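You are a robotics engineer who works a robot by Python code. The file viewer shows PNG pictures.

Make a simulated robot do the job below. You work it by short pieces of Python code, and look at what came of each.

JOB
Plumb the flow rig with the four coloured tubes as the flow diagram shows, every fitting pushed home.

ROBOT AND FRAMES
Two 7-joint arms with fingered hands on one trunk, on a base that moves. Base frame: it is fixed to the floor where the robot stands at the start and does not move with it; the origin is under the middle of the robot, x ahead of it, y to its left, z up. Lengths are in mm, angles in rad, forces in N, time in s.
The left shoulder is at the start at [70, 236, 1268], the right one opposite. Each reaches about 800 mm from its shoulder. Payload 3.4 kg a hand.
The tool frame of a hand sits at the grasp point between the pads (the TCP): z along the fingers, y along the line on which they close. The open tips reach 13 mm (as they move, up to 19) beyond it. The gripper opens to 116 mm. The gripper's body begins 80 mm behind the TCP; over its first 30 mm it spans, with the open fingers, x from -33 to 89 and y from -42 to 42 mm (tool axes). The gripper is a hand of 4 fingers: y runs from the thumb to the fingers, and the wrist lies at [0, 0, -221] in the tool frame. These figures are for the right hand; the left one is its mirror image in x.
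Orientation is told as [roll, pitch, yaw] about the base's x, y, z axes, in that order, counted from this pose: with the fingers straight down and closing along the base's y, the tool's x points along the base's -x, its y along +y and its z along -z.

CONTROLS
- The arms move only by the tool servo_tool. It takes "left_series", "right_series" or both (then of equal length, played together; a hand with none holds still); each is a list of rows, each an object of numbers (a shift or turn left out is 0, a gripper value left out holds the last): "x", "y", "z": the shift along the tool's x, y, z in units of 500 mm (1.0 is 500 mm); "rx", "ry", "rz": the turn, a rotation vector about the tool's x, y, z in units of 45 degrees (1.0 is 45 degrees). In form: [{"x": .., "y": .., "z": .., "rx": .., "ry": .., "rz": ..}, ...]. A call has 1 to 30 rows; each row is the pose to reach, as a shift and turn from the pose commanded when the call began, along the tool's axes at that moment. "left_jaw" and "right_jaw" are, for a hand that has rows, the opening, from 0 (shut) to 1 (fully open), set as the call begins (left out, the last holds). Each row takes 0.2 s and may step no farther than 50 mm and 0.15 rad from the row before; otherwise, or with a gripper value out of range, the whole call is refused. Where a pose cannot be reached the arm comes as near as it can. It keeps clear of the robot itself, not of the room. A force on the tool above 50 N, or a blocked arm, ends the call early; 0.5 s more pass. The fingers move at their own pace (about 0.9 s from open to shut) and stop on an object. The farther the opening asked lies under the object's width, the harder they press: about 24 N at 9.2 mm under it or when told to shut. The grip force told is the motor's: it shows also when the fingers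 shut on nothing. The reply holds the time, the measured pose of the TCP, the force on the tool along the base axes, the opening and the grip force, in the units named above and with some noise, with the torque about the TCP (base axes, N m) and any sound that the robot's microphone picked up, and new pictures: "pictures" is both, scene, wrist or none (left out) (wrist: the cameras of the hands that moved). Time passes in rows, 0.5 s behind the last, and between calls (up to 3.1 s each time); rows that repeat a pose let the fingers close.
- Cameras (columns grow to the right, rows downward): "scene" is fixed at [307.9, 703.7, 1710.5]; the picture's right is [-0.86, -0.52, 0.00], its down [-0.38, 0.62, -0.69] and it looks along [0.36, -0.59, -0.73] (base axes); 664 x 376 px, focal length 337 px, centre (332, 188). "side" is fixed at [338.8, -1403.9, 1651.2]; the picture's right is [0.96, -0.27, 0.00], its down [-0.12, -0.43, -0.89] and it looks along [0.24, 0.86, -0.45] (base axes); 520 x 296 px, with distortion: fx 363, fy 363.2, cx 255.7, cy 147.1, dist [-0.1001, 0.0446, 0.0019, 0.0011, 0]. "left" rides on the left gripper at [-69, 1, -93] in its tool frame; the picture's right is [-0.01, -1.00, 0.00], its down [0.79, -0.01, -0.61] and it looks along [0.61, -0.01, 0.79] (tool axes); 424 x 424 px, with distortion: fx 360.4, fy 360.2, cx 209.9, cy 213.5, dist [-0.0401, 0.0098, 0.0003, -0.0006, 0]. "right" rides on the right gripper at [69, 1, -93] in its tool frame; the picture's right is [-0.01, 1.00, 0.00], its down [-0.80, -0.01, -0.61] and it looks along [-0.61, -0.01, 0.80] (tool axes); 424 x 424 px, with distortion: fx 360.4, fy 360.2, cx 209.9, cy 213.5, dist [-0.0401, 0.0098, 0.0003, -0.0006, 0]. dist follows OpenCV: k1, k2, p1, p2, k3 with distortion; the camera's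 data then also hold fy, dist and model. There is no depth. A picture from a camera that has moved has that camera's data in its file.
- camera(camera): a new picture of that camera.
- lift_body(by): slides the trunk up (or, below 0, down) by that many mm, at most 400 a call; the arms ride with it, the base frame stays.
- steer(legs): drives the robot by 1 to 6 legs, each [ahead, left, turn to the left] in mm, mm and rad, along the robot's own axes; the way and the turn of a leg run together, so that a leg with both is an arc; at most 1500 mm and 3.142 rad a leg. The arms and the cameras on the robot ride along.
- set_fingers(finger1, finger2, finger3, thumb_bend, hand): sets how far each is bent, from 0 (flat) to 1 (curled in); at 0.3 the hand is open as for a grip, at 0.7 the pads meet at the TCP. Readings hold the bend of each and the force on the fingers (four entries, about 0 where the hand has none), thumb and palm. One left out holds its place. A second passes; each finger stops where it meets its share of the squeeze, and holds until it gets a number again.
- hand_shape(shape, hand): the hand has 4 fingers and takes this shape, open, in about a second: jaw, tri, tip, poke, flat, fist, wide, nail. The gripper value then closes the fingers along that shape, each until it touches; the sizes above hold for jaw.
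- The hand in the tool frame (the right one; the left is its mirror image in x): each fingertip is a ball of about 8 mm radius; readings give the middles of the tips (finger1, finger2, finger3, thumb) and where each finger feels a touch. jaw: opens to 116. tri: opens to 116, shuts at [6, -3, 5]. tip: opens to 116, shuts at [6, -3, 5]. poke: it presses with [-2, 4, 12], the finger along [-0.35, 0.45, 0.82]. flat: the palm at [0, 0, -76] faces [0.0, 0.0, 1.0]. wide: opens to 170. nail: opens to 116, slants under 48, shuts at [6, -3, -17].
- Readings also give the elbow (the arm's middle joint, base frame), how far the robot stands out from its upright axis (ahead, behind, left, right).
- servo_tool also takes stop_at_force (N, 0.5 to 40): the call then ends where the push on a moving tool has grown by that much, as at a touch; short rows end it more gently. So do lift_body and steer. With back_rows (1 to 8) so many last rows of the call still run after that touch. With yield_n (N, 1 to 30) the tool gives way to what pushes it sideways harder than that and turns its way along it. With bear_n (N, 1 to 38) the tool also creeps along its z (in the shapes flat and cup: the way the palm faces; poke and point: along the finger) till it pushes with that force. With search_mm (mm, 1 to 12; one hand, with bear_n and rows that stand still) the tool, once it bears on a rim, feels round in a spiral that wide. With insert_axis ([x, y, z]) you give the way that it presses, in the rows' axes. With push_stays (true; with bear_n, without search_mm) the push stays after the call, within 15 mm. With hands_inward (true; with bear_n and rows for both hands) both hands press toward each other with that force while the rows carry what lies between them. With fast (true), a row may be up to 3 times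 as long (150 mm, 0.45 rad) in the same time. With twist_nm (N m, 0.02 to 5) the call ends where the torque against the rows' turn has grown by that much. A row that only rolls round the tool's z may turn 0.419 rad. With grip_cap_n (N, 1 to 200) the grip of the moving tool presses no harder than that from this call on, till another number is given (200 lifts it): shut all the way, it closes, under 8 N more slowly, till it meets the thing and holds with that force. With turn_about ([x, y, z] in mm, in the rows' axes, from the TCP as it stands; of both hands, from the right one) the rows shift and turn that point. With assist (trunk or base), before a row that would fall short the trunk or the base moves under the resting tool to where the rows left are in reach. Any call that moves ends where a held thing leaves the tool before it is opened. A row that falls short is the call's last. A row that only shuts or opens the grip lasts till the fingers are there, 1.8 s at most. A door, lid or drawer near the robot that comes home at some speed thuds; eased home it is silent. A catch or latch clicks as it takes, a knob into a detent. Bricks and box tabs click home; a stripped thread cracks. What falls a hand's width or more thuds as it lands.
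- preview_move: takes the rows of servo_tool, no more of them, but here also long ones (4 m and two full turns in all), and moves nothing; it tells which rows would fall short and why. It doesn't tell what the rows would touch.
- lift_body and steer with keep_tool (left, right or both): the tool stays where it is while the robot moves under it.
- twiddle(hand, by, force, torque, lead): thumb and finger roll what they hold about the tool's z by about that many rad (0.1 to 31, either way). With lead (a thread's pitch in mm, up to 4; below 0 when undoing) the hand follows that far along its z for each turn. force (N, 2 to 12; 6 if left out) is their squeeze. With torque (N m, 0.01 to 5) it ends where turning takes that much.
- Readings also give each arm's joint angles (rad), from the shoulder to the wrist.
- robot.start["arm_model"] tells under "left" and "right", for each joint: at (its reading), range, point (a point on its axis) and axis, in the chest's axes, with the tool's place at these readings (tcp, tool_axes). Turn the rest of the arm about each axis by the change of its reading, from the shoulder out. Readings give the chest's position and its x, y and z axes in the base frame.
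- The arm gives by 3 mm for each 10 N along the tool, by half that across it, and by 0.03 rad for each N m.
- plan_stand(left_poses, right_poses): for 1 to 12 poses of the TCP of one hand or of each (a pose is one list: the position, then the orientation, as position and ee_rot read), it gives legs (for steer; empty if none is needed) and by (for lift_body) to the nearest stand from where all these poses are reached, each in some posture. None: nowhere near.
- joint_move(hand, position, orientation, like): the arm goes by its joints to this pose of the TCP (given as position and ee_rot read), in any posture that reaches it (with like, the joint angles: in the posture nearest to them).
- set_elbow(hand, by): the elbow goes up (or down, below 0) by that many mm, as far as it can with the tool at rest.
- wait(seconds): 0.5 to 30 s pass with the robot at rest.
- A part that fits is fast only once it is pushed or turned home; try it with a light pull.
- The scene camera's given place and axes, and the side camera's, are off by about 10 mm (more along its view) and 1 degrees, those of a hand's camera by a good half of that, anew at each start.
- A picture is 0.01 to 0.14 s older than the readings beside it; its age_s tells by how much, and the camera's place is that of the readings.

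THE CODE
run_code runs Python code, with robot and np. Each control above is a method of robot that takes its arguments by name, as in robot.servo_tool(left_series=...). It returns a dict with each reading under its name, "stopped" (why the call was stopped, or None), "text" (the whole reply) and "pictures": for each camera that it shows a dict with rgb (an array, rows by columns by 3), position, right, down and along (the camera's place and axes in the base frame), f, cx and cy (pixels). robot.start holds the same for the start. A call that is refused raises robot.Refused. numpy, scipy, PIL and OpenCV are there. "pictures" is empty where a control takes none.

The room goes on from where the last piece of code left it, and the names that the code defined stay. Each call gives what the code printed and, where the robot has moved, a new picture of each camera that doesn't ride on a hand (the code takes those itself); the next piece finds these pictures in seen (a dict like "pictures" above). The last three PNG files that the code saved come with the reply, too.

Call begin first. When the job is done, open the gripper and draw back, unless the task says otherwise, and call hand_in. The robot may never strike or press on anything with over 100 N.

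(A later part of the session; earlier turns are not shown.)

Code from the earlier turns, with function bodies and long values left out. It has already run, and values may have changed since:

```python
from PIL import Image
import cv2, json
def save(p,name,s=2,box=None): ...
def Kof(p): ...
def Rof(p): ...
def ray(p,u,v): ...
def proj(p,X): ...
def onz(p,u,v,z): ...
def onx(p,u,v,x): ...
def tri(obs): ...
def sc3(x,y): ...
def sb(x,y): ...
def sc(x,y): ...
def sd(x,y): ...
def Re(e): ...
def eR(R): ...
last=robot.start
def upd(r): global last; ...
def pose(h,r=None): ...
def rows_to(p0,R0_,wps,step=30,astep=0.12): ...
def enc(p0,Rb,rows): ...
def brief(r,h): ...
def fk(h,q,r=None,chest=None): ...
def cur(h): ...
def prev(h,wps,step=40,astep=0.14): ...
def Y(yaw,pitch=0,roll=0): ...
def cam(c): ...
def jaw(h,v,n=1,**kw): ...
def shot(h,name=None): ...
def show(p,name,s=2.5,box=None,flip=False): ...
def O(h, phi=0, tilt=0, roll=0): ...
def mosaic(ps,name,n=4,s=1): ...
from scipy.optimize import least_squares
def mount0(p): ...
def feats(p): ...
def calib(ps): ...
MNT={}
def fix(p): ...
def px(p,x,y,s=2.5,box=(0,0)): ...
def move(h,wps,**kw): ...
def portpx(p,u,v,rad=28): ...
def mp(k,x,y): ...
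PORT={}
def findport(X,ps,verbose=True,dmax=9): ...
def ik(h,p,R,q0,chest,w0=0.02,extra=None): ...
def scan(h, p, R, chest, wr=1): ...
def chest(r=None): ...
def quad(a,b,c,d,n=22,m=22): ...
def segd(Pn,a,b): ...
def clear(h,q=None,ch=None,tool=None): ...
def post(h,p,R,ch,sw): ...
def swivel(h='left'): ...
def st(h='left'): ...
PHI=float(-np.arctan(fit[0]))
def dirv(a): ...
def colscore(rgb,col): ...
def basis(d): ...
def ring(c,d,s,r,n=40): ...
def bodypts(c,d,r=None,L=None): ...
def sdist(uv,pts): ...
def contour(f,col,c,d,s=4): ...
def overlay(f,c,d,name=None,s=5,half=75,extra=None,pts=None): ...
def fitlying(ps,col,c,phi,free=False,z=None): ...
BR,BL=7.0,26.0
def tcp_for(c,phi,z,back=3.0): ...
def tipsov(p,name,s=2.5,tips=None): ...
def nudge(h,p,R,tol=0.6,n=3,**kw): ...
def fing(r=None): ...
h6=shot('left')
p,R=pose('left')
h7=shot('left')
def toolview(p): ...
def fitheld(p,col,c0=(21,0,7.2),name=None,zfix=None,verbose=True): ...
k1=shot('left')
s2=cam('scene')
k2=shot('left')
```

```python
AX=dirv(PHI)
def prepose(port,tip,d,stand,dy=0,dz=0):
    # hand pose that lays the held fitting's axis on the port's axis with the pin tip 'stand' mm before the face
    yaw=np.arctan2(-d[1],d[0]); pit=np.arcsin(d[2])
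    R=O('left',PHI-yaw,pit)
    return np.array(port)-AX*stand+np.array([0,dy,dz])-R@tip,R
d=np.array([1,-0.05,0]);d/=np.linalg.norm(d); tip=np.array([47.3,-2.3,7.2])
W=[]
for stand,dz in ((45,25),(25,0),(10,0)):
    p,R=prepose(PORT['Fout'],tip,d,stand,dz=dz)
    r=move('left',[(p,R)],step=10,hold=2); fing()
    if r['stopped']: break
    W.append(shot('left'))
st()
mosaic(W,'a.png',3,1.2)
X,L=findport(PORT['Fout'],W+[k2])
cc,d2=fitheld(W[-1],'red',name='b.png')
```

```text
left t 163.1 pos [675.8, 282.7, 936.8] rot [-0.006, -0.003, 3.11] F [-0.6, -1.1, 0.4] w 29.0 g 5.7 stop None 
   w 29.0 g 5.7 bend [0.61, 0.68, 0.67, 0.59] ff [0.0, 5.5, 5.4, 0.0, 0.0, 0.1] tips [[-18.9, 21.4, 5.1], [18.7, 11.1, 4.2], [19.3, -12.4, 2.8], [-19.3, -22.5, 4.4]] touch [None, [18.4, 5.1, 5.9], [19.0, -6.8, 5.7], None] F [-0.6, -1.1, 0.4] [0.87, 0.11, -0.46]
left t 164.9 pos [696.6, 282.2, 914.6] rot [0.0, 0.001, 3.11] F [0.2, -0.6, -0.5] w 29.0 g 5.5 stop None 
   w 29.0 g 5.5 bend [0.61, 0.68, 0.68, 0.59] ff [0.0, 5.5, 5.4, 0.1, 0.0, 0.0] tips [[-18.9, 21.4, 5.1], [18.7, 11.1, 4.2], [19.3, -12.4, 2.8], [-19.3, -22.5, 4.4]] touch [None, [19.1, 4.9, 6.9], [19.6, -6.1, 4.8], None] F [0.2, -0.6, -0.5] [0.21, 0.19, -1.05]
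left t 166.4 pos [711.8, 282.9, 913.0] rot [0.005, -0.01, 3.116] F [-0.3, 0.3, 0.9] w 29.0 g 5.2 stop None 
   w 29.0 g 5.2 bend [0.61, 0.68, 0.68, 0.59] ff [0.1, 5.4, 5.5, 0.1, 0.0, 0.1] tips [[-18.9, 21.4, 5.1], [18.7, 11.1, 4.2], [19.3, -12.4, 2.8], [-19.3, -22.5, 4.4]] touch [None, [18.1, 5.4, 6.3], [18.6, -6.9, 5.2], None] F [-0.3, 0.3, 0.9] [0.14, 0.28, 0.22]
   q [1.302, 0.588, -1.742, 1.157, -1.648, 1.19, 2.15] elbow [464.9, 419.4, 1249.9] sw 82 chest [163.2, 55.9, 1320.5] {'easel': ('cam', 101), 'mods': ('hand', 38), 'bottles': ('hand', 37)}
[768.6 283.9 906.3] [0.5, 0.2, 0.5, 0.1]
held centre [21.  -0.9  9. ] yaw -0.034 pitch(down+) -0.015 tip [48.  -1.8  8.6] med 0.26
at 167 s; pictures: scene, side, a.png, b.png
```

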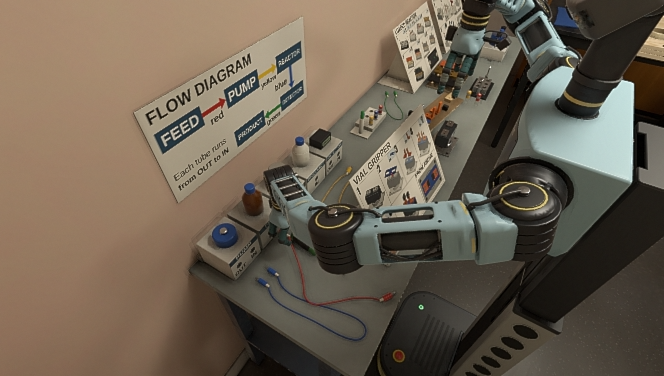

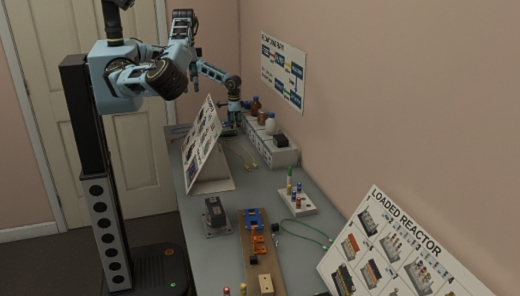

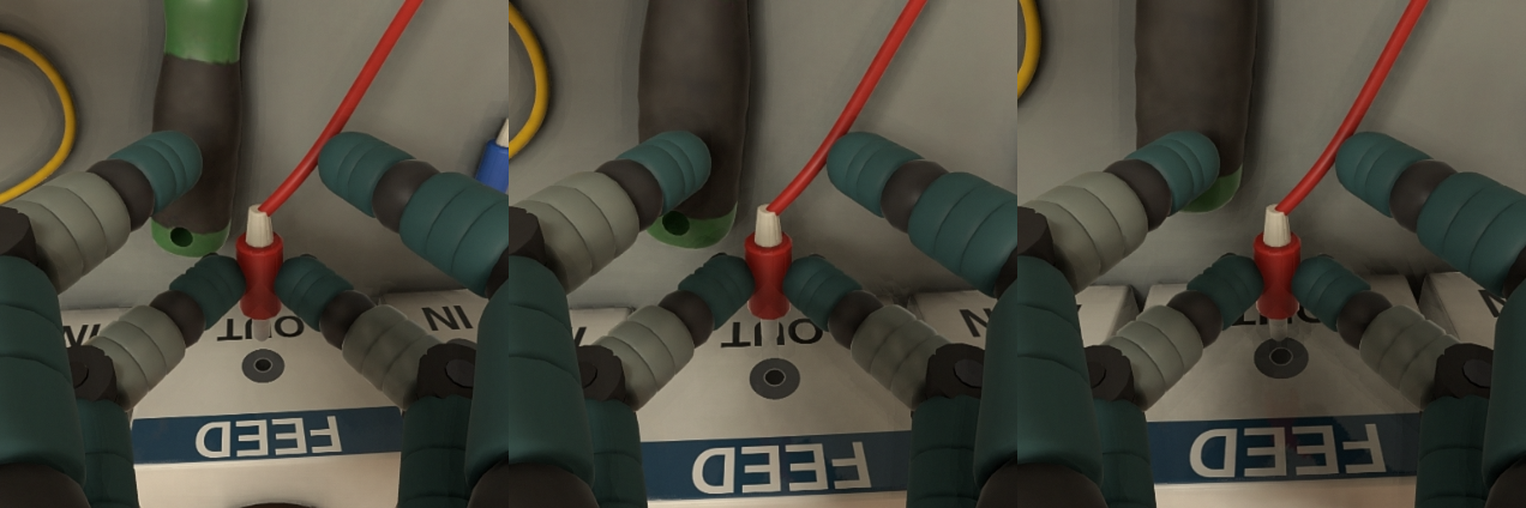

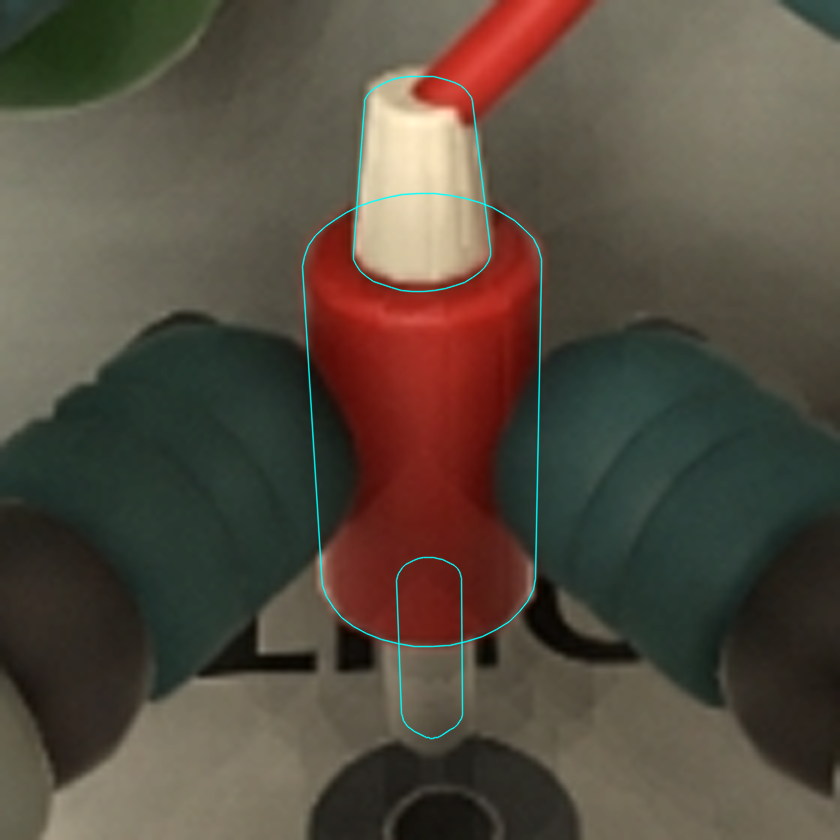

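```python
PORT['Fout']=X
d=np.array([1,-0.035,0]);d/=np.linalg.norm(d); tip=np.array([48.3,-1.8,7.5])
def tiperr(port,tip,r=None):
    p,R=pose('left',r); e=p+R@tip-port
    return np.array([e@AX,e@np.array([-AX[1],AX[0],0]),e[2]])
p,R=prepose(X,tip,d,5)
nudge('left',p,R,tol=0.5,n=3); print(tiperr(X,tip))
q1=shot('left')
p,R=prepose(X,tip,d,-16)
r=move('left',[(p,R)],step=1.0,stop_at_force=4,quiet=True); brief(r,'left'); fing(); print(tiperr(X,tip))
q2=shot('left')
def crops(ps,name,box=(140,150,290,340),s=4,gain=1.4):
    ims=[np.clip(cv2.resize(np.ascontiguousarray(np.asarray(p['rgb'])[box[1]:box[3],box[0]:box[2]]),None,fx=s,fy=s,interpolation=cv2.INTER_CUBIC)*gain,0,255).astype(np.uint8) for p in ps]
    Image.fromarray(np.hstack(ims)).save(name)
crops([q1,q2],'a.png')
```

```text
nudge err [-0.3 -0.8 -0.2] [ 4. -2. -0.] F [-0.3, -0.1, -0.2] 
   nudge err [0.1 1.4 0.4] [ 4. -2. -0.] F [1.0, -0.3, 0.0] 
   nudge err [-2.4  0.2 -1.5] [-9.  0. -0.] F [0.1, 0.1, -1.0] 
[-7.4  0.2 -1.5]
left t 176.3 pos [726.9, 281.8, 913.1] rot [0.001, -0.002, 3.126] F [-2.1, -0.3, -0.9] w 29.0 g 4.3 stop stopped in row 17 (left hand): the force on the tool changed by as much as was asked; the commanded pose now lies on the row's line, as far along as the tool got 
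   w 29.0 g 4.3 bend [0.61, 0.69, 0.68, 0.59] ff [0.0, 5.0, 5.1, 0.1, 0.0, 0.0] tips [[-18.9, 21.4, 5.1], [18.9, 10.2, 2.4], [19.2, -11.9, 2.3], [-19.3, -22.5, 4.4]] touch [None, [18.2, 5.1, 4.8], [19.3, -7.1, 5.0], None] F [-2.1, -0.3, -0.9] None
[ 6.6 -1.1 -0.8]
at 177 s; pictures: scene, side, a.png
```

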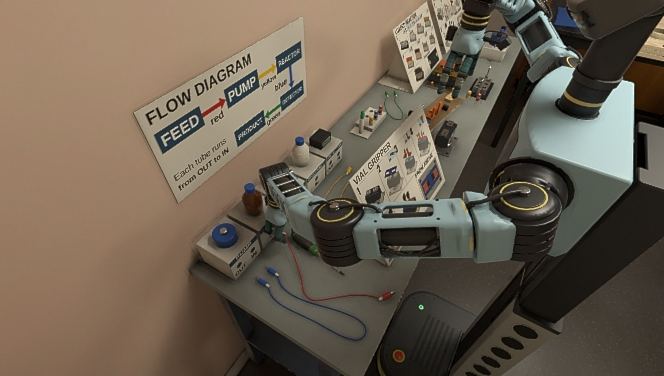

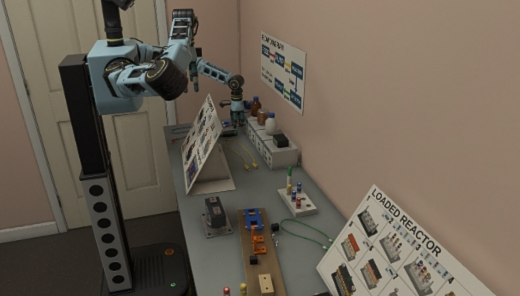

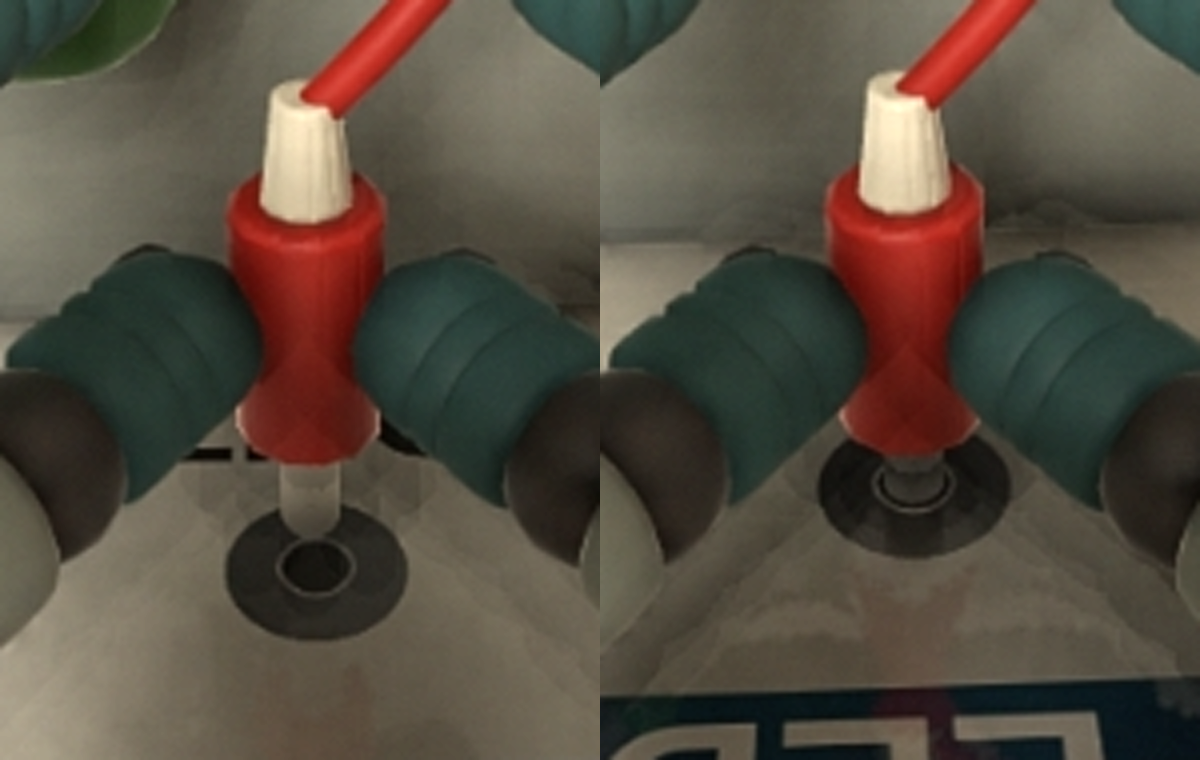

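```python
r=upd(robot.set_fingers(hand='left',finger2=0.85,finger3=0.85)); fing()
def push(dist,F,step=0.7):
    p,R=pose('left'); n=int(np.ceil(dist/step)); v=R.T@AX
    rows=[dict(x=float(v[0]*dist*i/n/500),y=float(v[1]*dist*i/n/500),z=float(v[2]*dist*i/n/500)) for i in range(1,n+1)]
    r=upd(robot.servo_tool(left_series=rows+[rows[-1]]*2,stop_at_force=F))
    print('push: moved',((pose('left')[0]-p)@AX).round(1),'F',r['left_contact_force'],r.get('left_mean force'),(r['stopped'] or '')[:70],[l for l in r['text'].split('\n') if 'sound' in l or 'click' in l or 'hear' in l])
    return r
r=push(12,7); fing(); print(tiperr(X,tip)); print(r.keys())
q3=shot('left'); fing(); crops([q2,q3],'a.png')
```

```text
w 29.0 g 6.3 bend [0.61, 0.69, 0.68, 0.59] ff [0.0, 6.4, 6.2, 0.0, 0.0, 0.0] tips [[-18.9, 21.4, 5.1], [18.9, 10.2, 2.4], [19.2, -11.9, 2.3], [-19.3, -22.5, 4.4]] touch [None, [18.3, 6.1, 4.9], [19.4, -7.6, 5.5], None] F [-1.3, 0.0, -0.4] [-1.59, 0.09, 0.04]
push: moved 8.7 F [-2.5, 1.3, 2.9] None stopped in row 19 (left hand): the force on the tool changed by as muc []
   w 29.0 g 5.2 bend [0.61, 0.72, 0.71, 0.59] ff [0.1, 5.1, 5.8, 0.1, 0.1, 0.0] tips [[-18.9, 21.4, 5.1], [19.3, 4.4, 0.8], [19.2, -7.2, 0.4], [-19.3, -22.5, 4.4]] touch [None, [17.8, 2.7, 6.3], [22.7, -6.9, 8.0], None] F [-2.5, 1.3, 2.9] None
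[15.3 -0.9  2.1]
dict_keys(['stopped', 'text', 'time', 'left_position', 'left_ee_rot', 'left_contact_force', 'left_torque', 'left_gripper_width', 'left_grasp_force', 'left_shape', 'left_bend', 'left_finger forces', 'left_fingertips', 'left_touch', 'left_joint angles', 'left_elbow', 'right_position', 'right_ee_rot', 'right_contact_force', 'right_torque', 'right_gripper_width', 'right_grasp_force', 'right_shape', 'right_bend', 'right_finger forces', 'right_fingertips', 'right_joint angles', 'right_elbow', "left joints allow a turn about the tool's z of", 'trunk travel left (down, up)', 'robot x, y, heading', 'stands out', 'chest position', 'chest axes', 'stopped in row 19 (left hand)', 'pictures'])
   w 29.0 g 5.2 bend [0.61, 0.72, 0.71, 0.59] ff [0.1, 5.0, 6.0, 0.1, 0.1, 0.0] tips [[-18.9, 21.4, 5.1], [19.3, 4.4, 0.8], [19.2, -7.2, 0.4], [-19.3, -22.5, 4.4]] touch [None, [18.1, 3.2, 6.7], [22.0, -7.5, 8.0], None] F [-2.6, 1.1, 3.4] [-2.5, 0.62, 3.37]
at 183 s; pictures: scene, side, a.png
```

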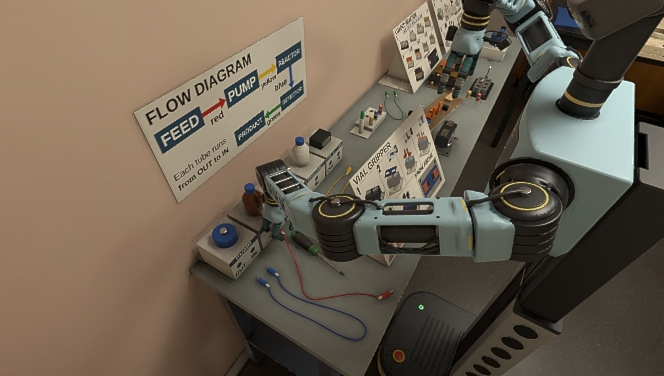

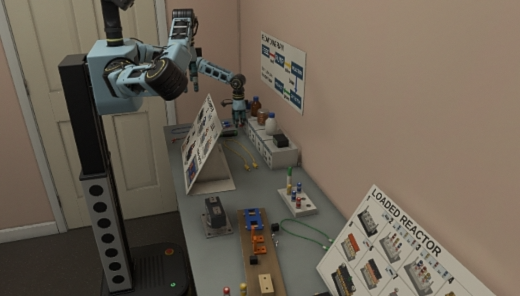

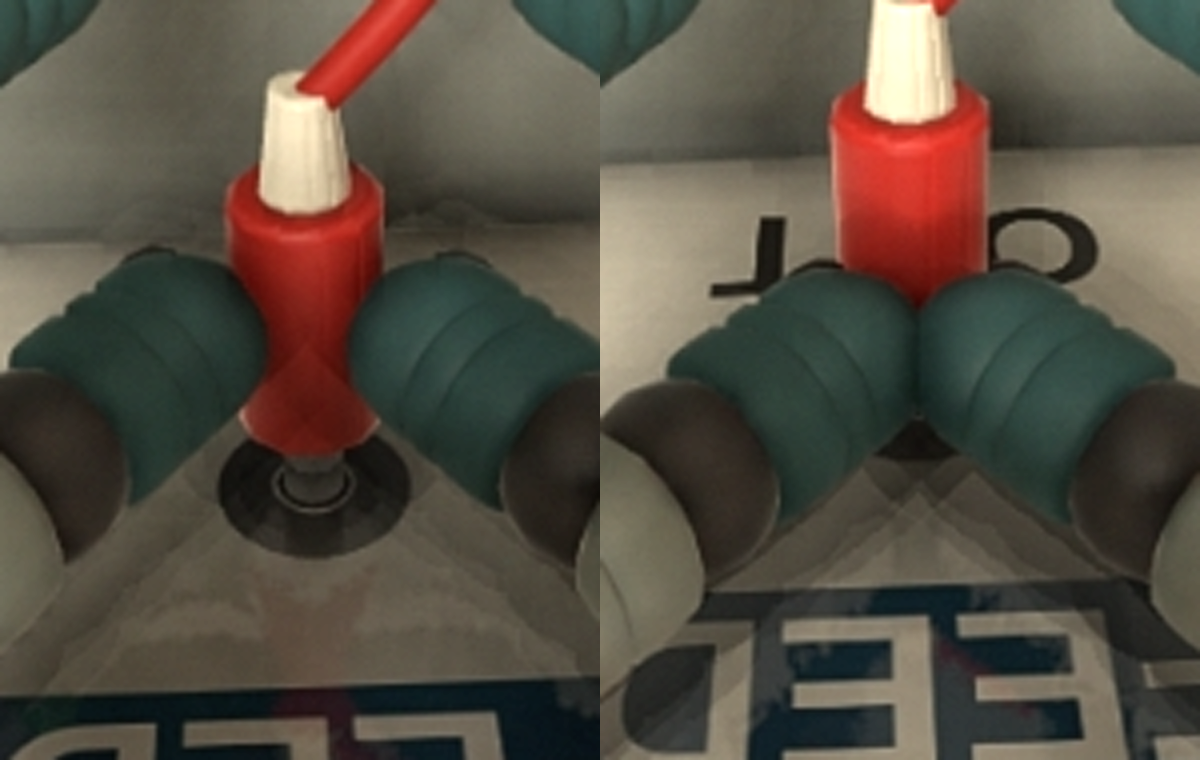

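```python
r=upd(robot.set_fingers(hand='left',finger2=0.6,finger3=0.6)); fing()
q4=shot('left')
p,R=pose('left')
r=move('left',[(p-AX*8+[0,0,-3],R)],step=3,hold=2)
q5=shot('left'); crops([q4,q5],'a.png',box=(140,120,290,330))
def fitport(ps,col,port,verbose=True):
    # fitting on the port's axis: how far does the body's front stand off the face?
    fs=[fix(p) for p in ps]; out=[]
    for f,p in zip(fs,ps):
        c0=port-AX*(BL/2+4); k=contour(f,col,c0,AX)
        def un(x): return port-AX*(BL/2+x[0])+np.array([0,x[1],x[2]]),AX
        s=least_squares(lambda x:np.r_[sdist(proj(f,bodypts(*un(x))),k),x[2]*5],[4,0.01,0.01],loss='cauchy',f_scale=1.)
        if verbose: print('gap %.1f dy %.1f dz %.1f med %.2f'%(*s.x,np.median(abs(s.fun))))
        out.append((f,*un(s.x),s.x[0]))
    return out
o=fitport([q4,q5],'red',PORT['Fout'])
Image.fromarray(np.hstack([overlay(f,c_,d_,s=4,extra=ring(PORT['Fout'],AX,0,9,12)) for f,c_,d_,g in o])).save('b.png')
```

```text
w 29.0 g 0.1 bend [0.61, 0.6, 0.61, 0.59] ff [0.0, 0.0, 0.0, 0.1, 0.0, 0.1] tips [[-18.9, 21.4, 5.1], [19.2, 22.0, 5.0], [19.6, -22.1, 3.4], [-19.3, -22.5, 4.4]] touch None F [-0.2, -0.4, 0.1] [-0.53, 0.4, 0.96]
left t 185.2 pos [728.3, 281.7, 913.5] rot [0.001, 0.0, 3.126] F [0.5, -0.3, 0.7] w 29.0 g 0.1 stop None 
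gap 0.9 dy 0.7 dz -7.2 med 0.41
gap 0.9 dy -0.7 dz -5.7 med 0.43
at 186 s; pictures: scene, side, a.png, b.png
```

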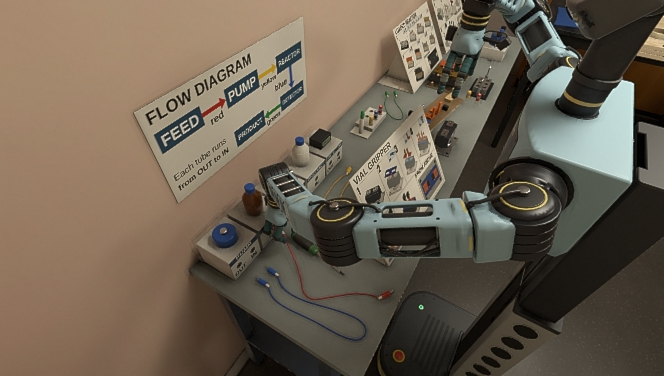

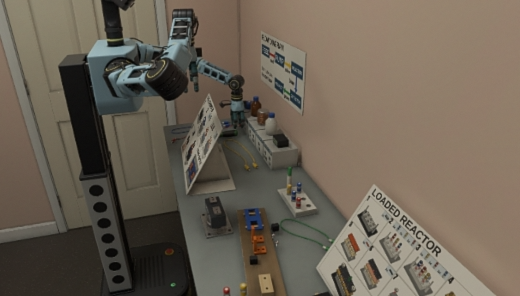

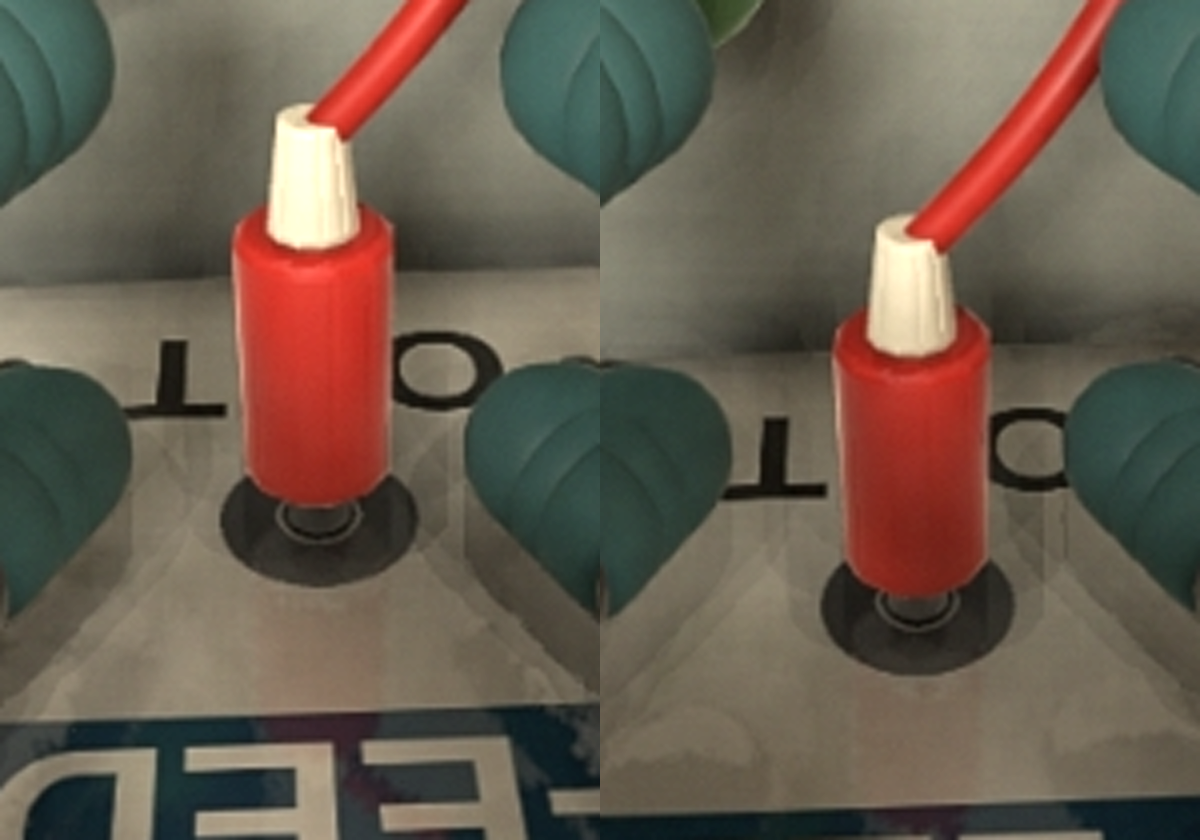

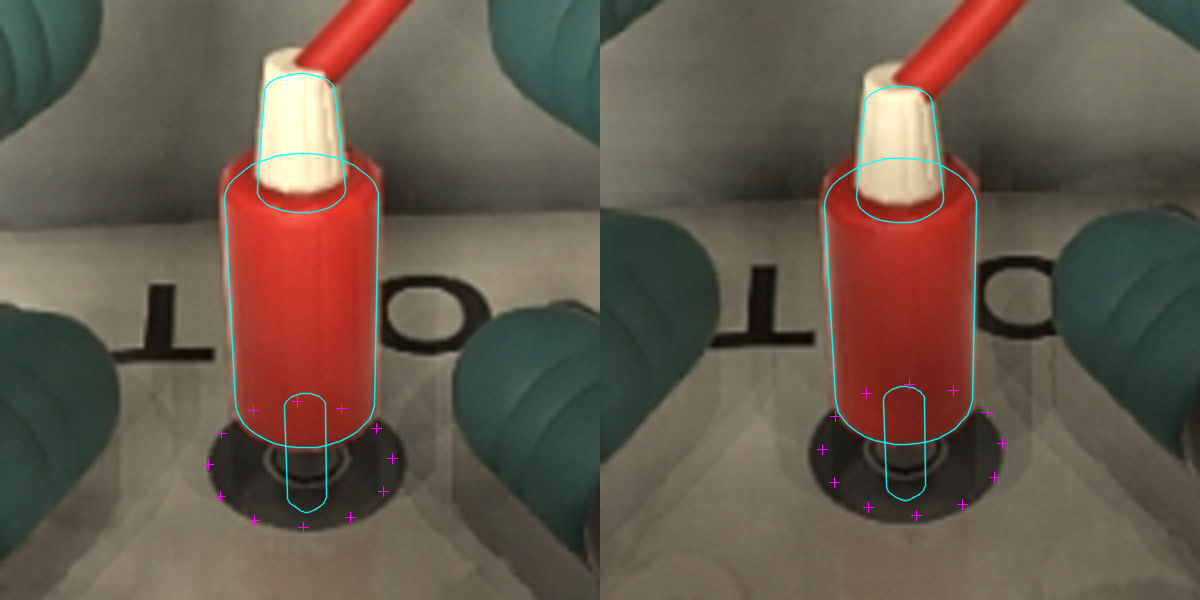

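```python
def fitport(ps,col,port,verbose=True):
    out=[]
    for p in ps:
        f=fix(p); c0=port-AX*(BL/2+4); k=contour(f,col,c0,AX)
        def un(x): return port-AX*(BL/2+x[0])+np.array([0,x[1],0]),AX
        x=[4,0.01]
        for fs_ in (3,0.7): s=least_squares(lambda x:sdist(proj(f,bodypts(*un(x))),k),x,loss='cauchy',f_scale=fs_); x=s.x
        if verbose: print('gap %.1f dy %.1f med %.2f'%(*s.x,np.median(abs(s.fun))))
        out.append((f,*un(s.x),s.x[0],s.x[1]))
    return out
o=fitport([q4,q5],'red',PORT['Fout']); gap=o[1][3]
R=O('left',PHI)
p=PORT['Fout']+[0,o[1][4],0]-AX*(gap+26+9)-R@np.array([19,0,4.0])
nudge('left',p,R,tol=1.0,n=3)
r=upd(robot.set_fingers(hand='left',finger2=0.685,finger3=0.685)); fing()
q6=shot('left'); crops([q6],'a.png',box=(120,120,310,330),s=5)
```

```text
gap 7.1 dy 0.2 med 1.68
gap 6.5 dy -1.0 med 0.97
   nudge err [-0.4  0.3  0.1] [ 2.  2. -0.] F [0.4, 0.1, -0.3] 
   w 29.0 g 0.1 bend [0.61, 0.68, 0.67, 0.59] ff [0.0, 0.3, 0.1, 0.0, 0.0, 0.1] tips [[-18.9, 21.4, 5.1], [18.8, 10.4, 5.0], [18.9, -12.8, 5.3], [-19.3, -22.5, 4.4]] touch None F [-0.8, 1.3, 0.2] [-0.16, 0.02, 0.12]
at 188 s; pictures: scene, side, a.png
```

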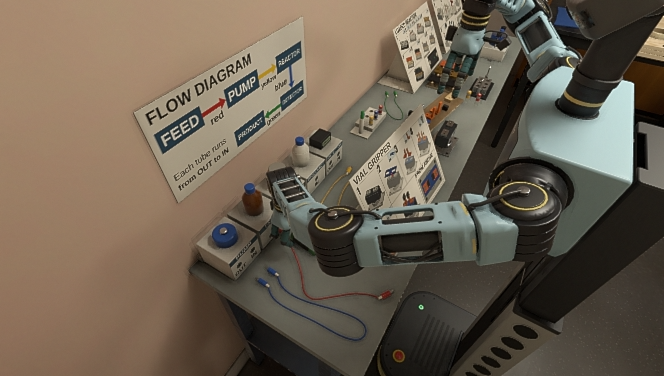

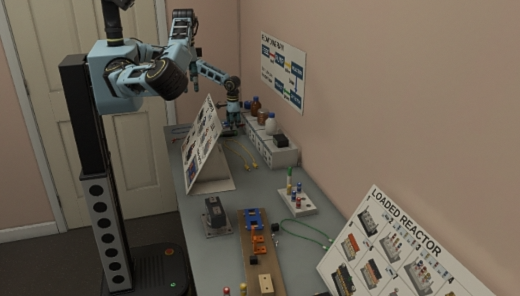

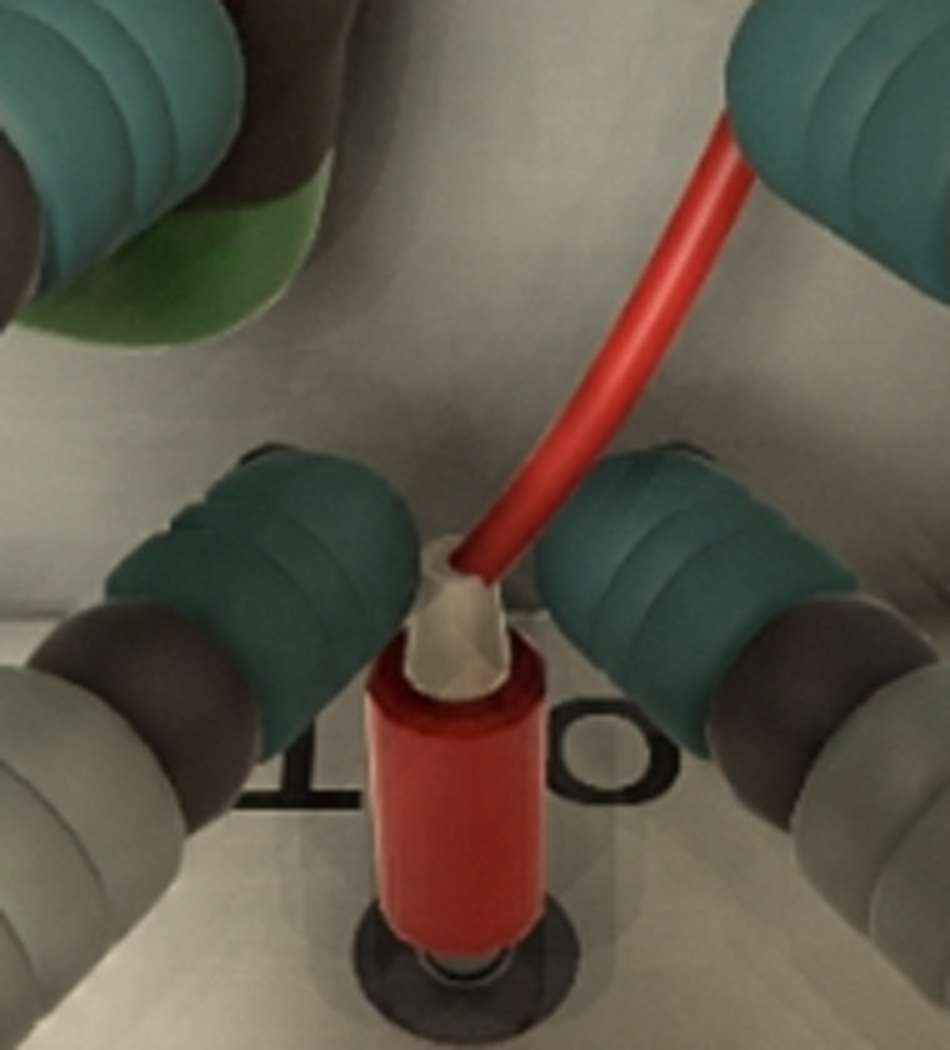

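```python
r=upd(robot.set_fingers(hand='left',finger2=0.72,finger3=0.72)); fing()
q7=shot('left')
r=push(16,14,step=0.8); fing(); print(r['text'][-400:])
q8=shot('left'); crops([q7,q8],'a.png',box=(130,120,300,330),s=4)
print(pose('left')[0])
```

```text
w 29.0 g 3.9 bend [0.61, 0.71, 0.68, 0.59] ff [0.1, 5.8, 1.1, 0.0, 0.0, 0.0] tips [[-18.9, 21.4, 5.1], [18.4, 6.7, 3.3], [19.3, -11.0, 4.9], [-19.3, -22.5, 4.4]] touch [None, [18.9, 1.2, 5.2], [20.0, -4.2, 4.8], None] F [-1.5, 0.6, -0.6] [-0.97, -0.45, -0.01]
push: moved 8.6 F [-6.3, -0.3, 1.6] None stopped in row 20 (left hand): the force on the tool changed by as muc ['heard: snap']
   w 29.0 g 4.3 bend [0.61, 0.7, 0.68, 0.59] ff [0.0, 6.3, 2.4, 0.0, 0.0, 0.0] tips [[-18.9, 21.4, 5.1], [18.8, 7.3, 3.8], [19.3, -11.0, 4.9], [-19.3, -22.5, 4.4]] touch [None, [18.8, 2.6, 5.3], [18.8, -4.0, 5.8], None] F [-6.3, -0.3, 1.6] None
, up): [-827.0, 113.0]
robot x, y, heading: [160.2, 57.2, 0.0]
stands out: [608.0, 263.0, 424.0, 533.0]
chest position: [161.5, 55.5, 1319.4]
chest axes: [[1.0, -0.0015, -0.0014], [0.0015, 1.0, 0.0003], [0.0014, -0.0003, 1.0]]
heard: snap
stopped in row 20 (left hand): the force on the tool changed by as much as was asked; the commanded pose now lies on the row's line, as far along as the tool got
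[716.  282.2 910.7]
at 195 s; pictures: scene, side, a.png
```

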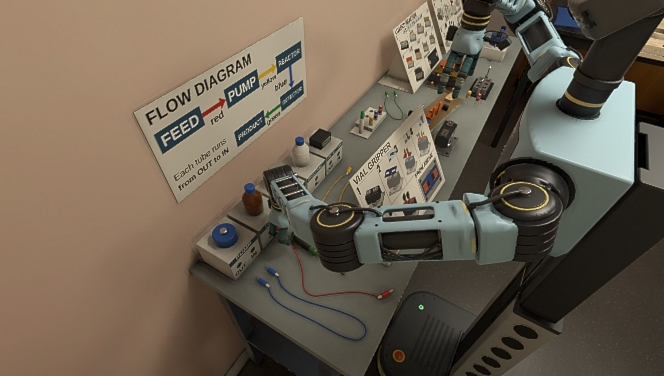

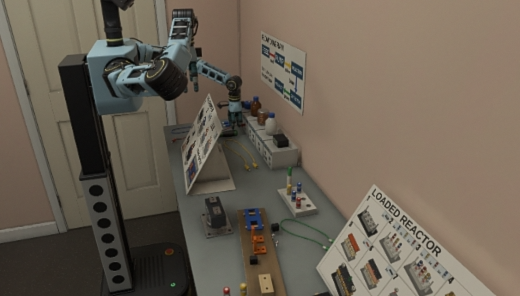

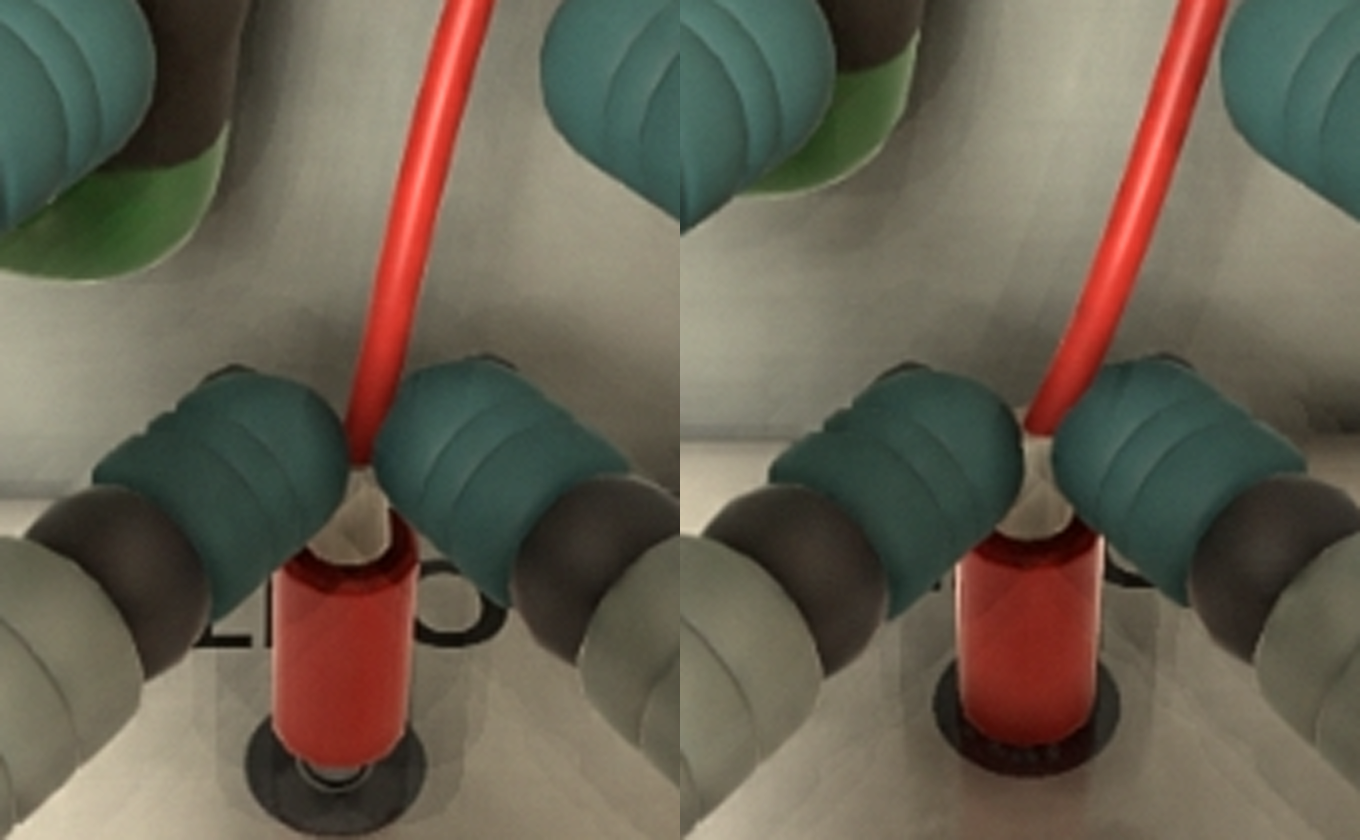

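```python
p,R=pose('left')
r=move('left',[(p-AX*1.5,R)],step=3)
r=upd(robot.set_fingers(hand='left',finger2=0.6,finger3=0.6))
r=move('left',[(p+AX*6+[0,0,14],R)],step=5,hold=1)
q9=shot('left'); o=fitport([q9],'red',PORT['Fout'])
overlay(*o[0][:3],'a.png',extra=ring(PORT['Fout'],AX,0,9,12))
r=move('left',[([700,290,1000],R),([560,330,1120],R)],jaw=1.0,hold=1); st()
g1=shot('left'); show(g1,'b.png')
```

```text
left t 195.2 pos [715.8, 282.3, 910.6] rot [0.003, -0.004, -3.124] F [-3.7, -1.9, 0.7] w 29.0 g 5.0 stop None 
left t 197.3 pos [722.1, 283.0, 924.2] rot [0.001, -0.002, -3.124] F [0.7, 0.7, -0.2] w 29.0 g 0.0 stop None 
gap 1.4 dy 0.8 med 0.86
left t 200.6 pos [560.6, 330.6, 1120.1] rot [-0.002, -0.005, -3.124] F [0.5, -0.1, 1.0] w 116.1 g 0.1 stop None 
   q [1.63, 1.257, -1.564, 2.128, -1.52, 1.618, 2.463] elbow [344.1, 541.4, 1326.8] sw 91 chest [163.5, 56.3, 1320.9] {'easel': ('hand', 121), 'mods': ('hand', 293), 'bottles': ('hand', 244)}
at 201 s; pictures: scene, side, a.png, b.png
```

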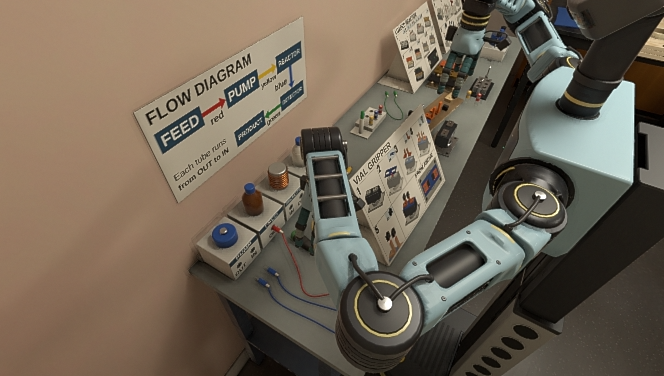

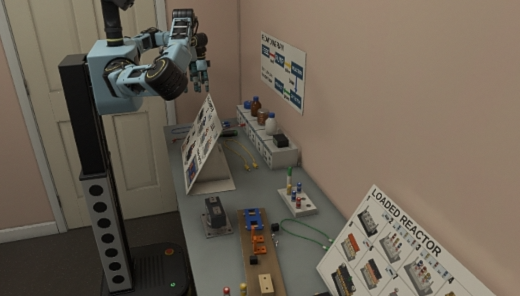

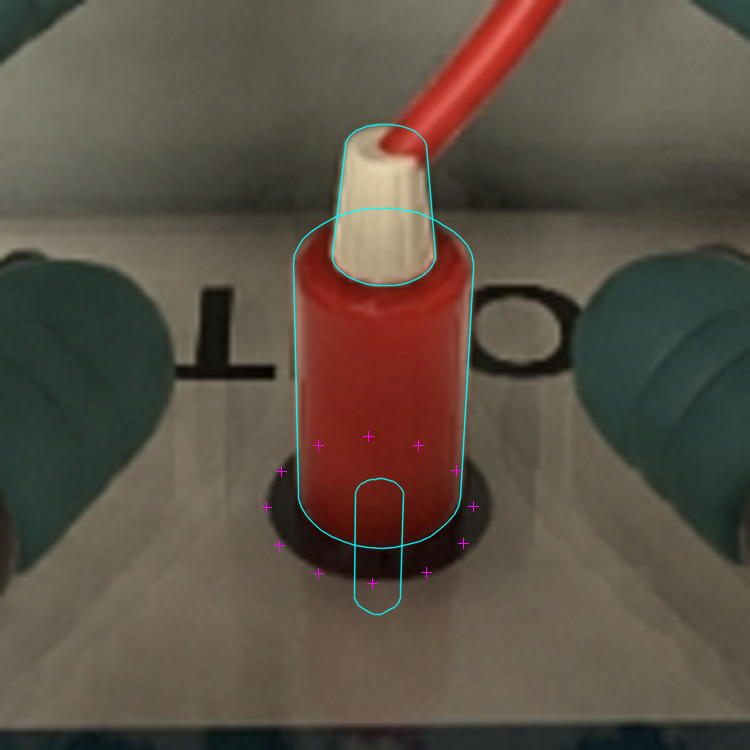

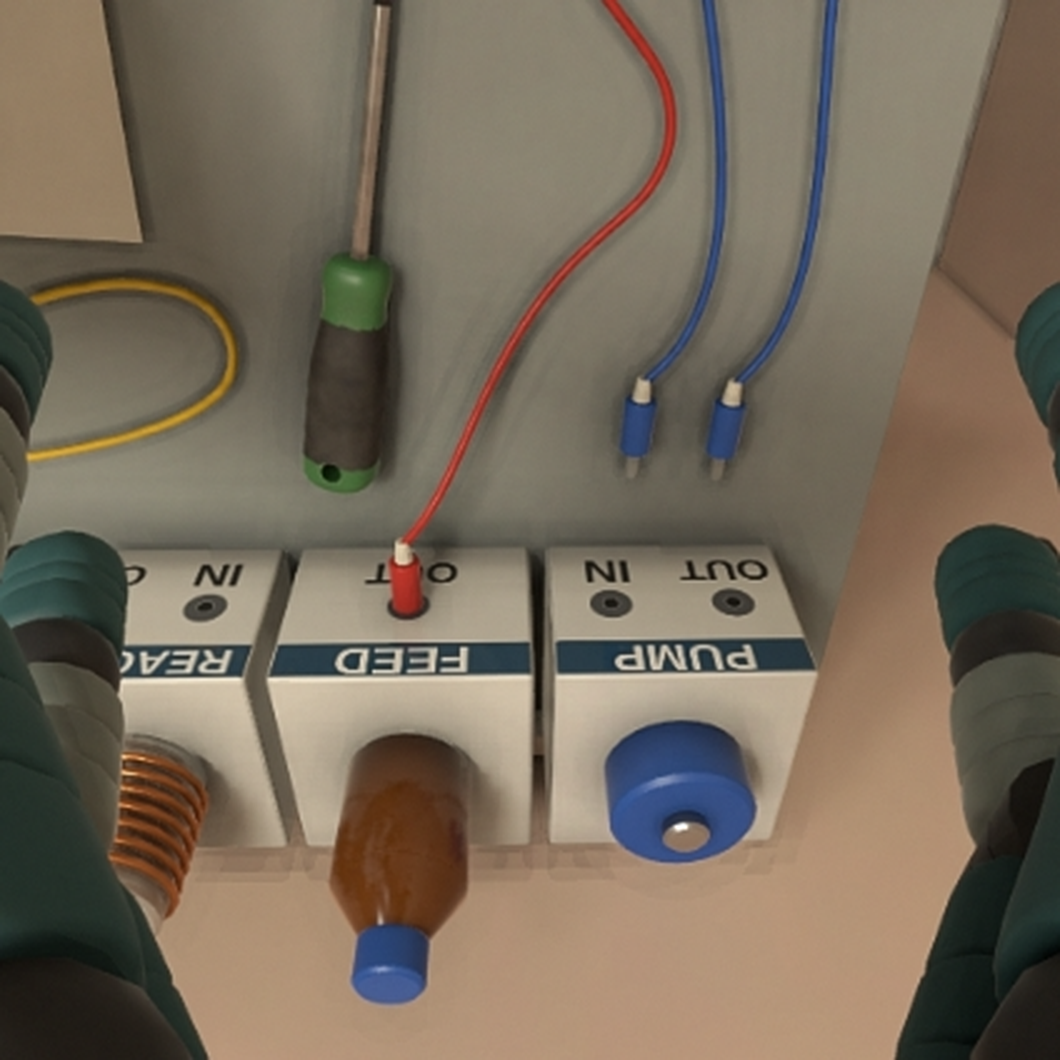

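```python
def goto(x,y):
    bx,by,bh=last['robot x, y, heading']; dx,dy=x-bx,y-by
    r=upd(robot.steer(legs=[[float(np.cos(bh)*dx+np.sin(bh)*dy),float(-np.sin(bh)*dx+np.cos(bh)*dy),float(-bh)]]))
    print('base',r['robot x, y, heading'],'L',r['left_position'],r['stopped']); return r
def trunk(z):
    r=upd(robot.lift_body(by=float(z-last['chest position'][2]))); print('chest',r['chest position'],r['stopped']); return r
def elbow(sw):
    # raise or lower the elbow toward a swivel angle
    q,err,mg=post('left',*pose('left'),chest(),sw)
    dz=fk('left',q)[2][3][2]-fk('left',last['left_joint angles'])[2][3][2]
    if abs(dz)>3: upd(robot.set_elbow(hand='left',by=float(dz)))
r=move('left',[([640,330,1200],O('left',-0.8))])
trunk(1345); goto(200,-120)
phi=-1.45
r=move('left',[([685,60,1200],O('left',phi))]); elbow(58); st()
r=move('left',[([683,-40,1080],O('left',phi))],step=25); st()
r=move('left',[([680,-55,990],O('left',phi))],step=20,hold=1); elbow(55); st()
y0=shot('left'); show(y0,'a.png')
```

```text
left t 203.0 pos [640.2, 327.1, 1199.4] rot [0.002, -0.002, 2.341] F [-0.1, 0.3, 0.2] w 116.1 g 0.1 stop None 
chest [162.7, 54.0, 1339.2] None
base [199.3, -119.0, 0.003] L [679.7, 153.2, 1222.0] None
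left t 208.2 pos [685.8, 57.4, 1200.6] rot [0.003, -0.005, 1.691] F [-0.1, 0.6, 0.5] w 116.1 g 0.0 stop None 
   q [2.276, 0.621, -2.236, 1.693, -1.028, 1.333, 0.935] elbow [462.6, 254.9, 1480.8] sw 58 chest [202.2, -120.8, 1340.0] {'easel': ('hand', 165), 'mods': ('hand', 313), 'bottles': ('hand', 225)}
left t 211.7 pos [679.9, -39.6, 1081.2] rot [-0.002, -0.001, 1.693] F [0.3, 0.0, 0.5] w 116.1 g 0.0 stop None 
   q [1.983, 0.353, -2.201, 1.63, -1.169, 1.103, 1.18] elbow [518.4, 191.8, 1429.5] sw 55 chest [202.4, -119.7, 1339.7] {'easel': ('hand', 87), 'mods': ('hand', 202), 'bottles': ('hand', 146)}
left t 213.3 pos [682.4, -54.1, 989.3] rot [0.0, -0.001, 1.693] F [-0.3, -0.1, 0.9] w 116.1 g 0.1 stop None 
   q [1.747, 0.251, -2.227, 1.492, -1.312, 0.984, 1.227] elbow [537.8, 164.6, 1371.9] sw 57 chest [201.8, -120.5, 1341.6] {'easel': ('hand', 77), 'mods': ('hand', 119), 'bottles': ('hand', 110)}
at 214 s; pictures: scene, side, a.png
```

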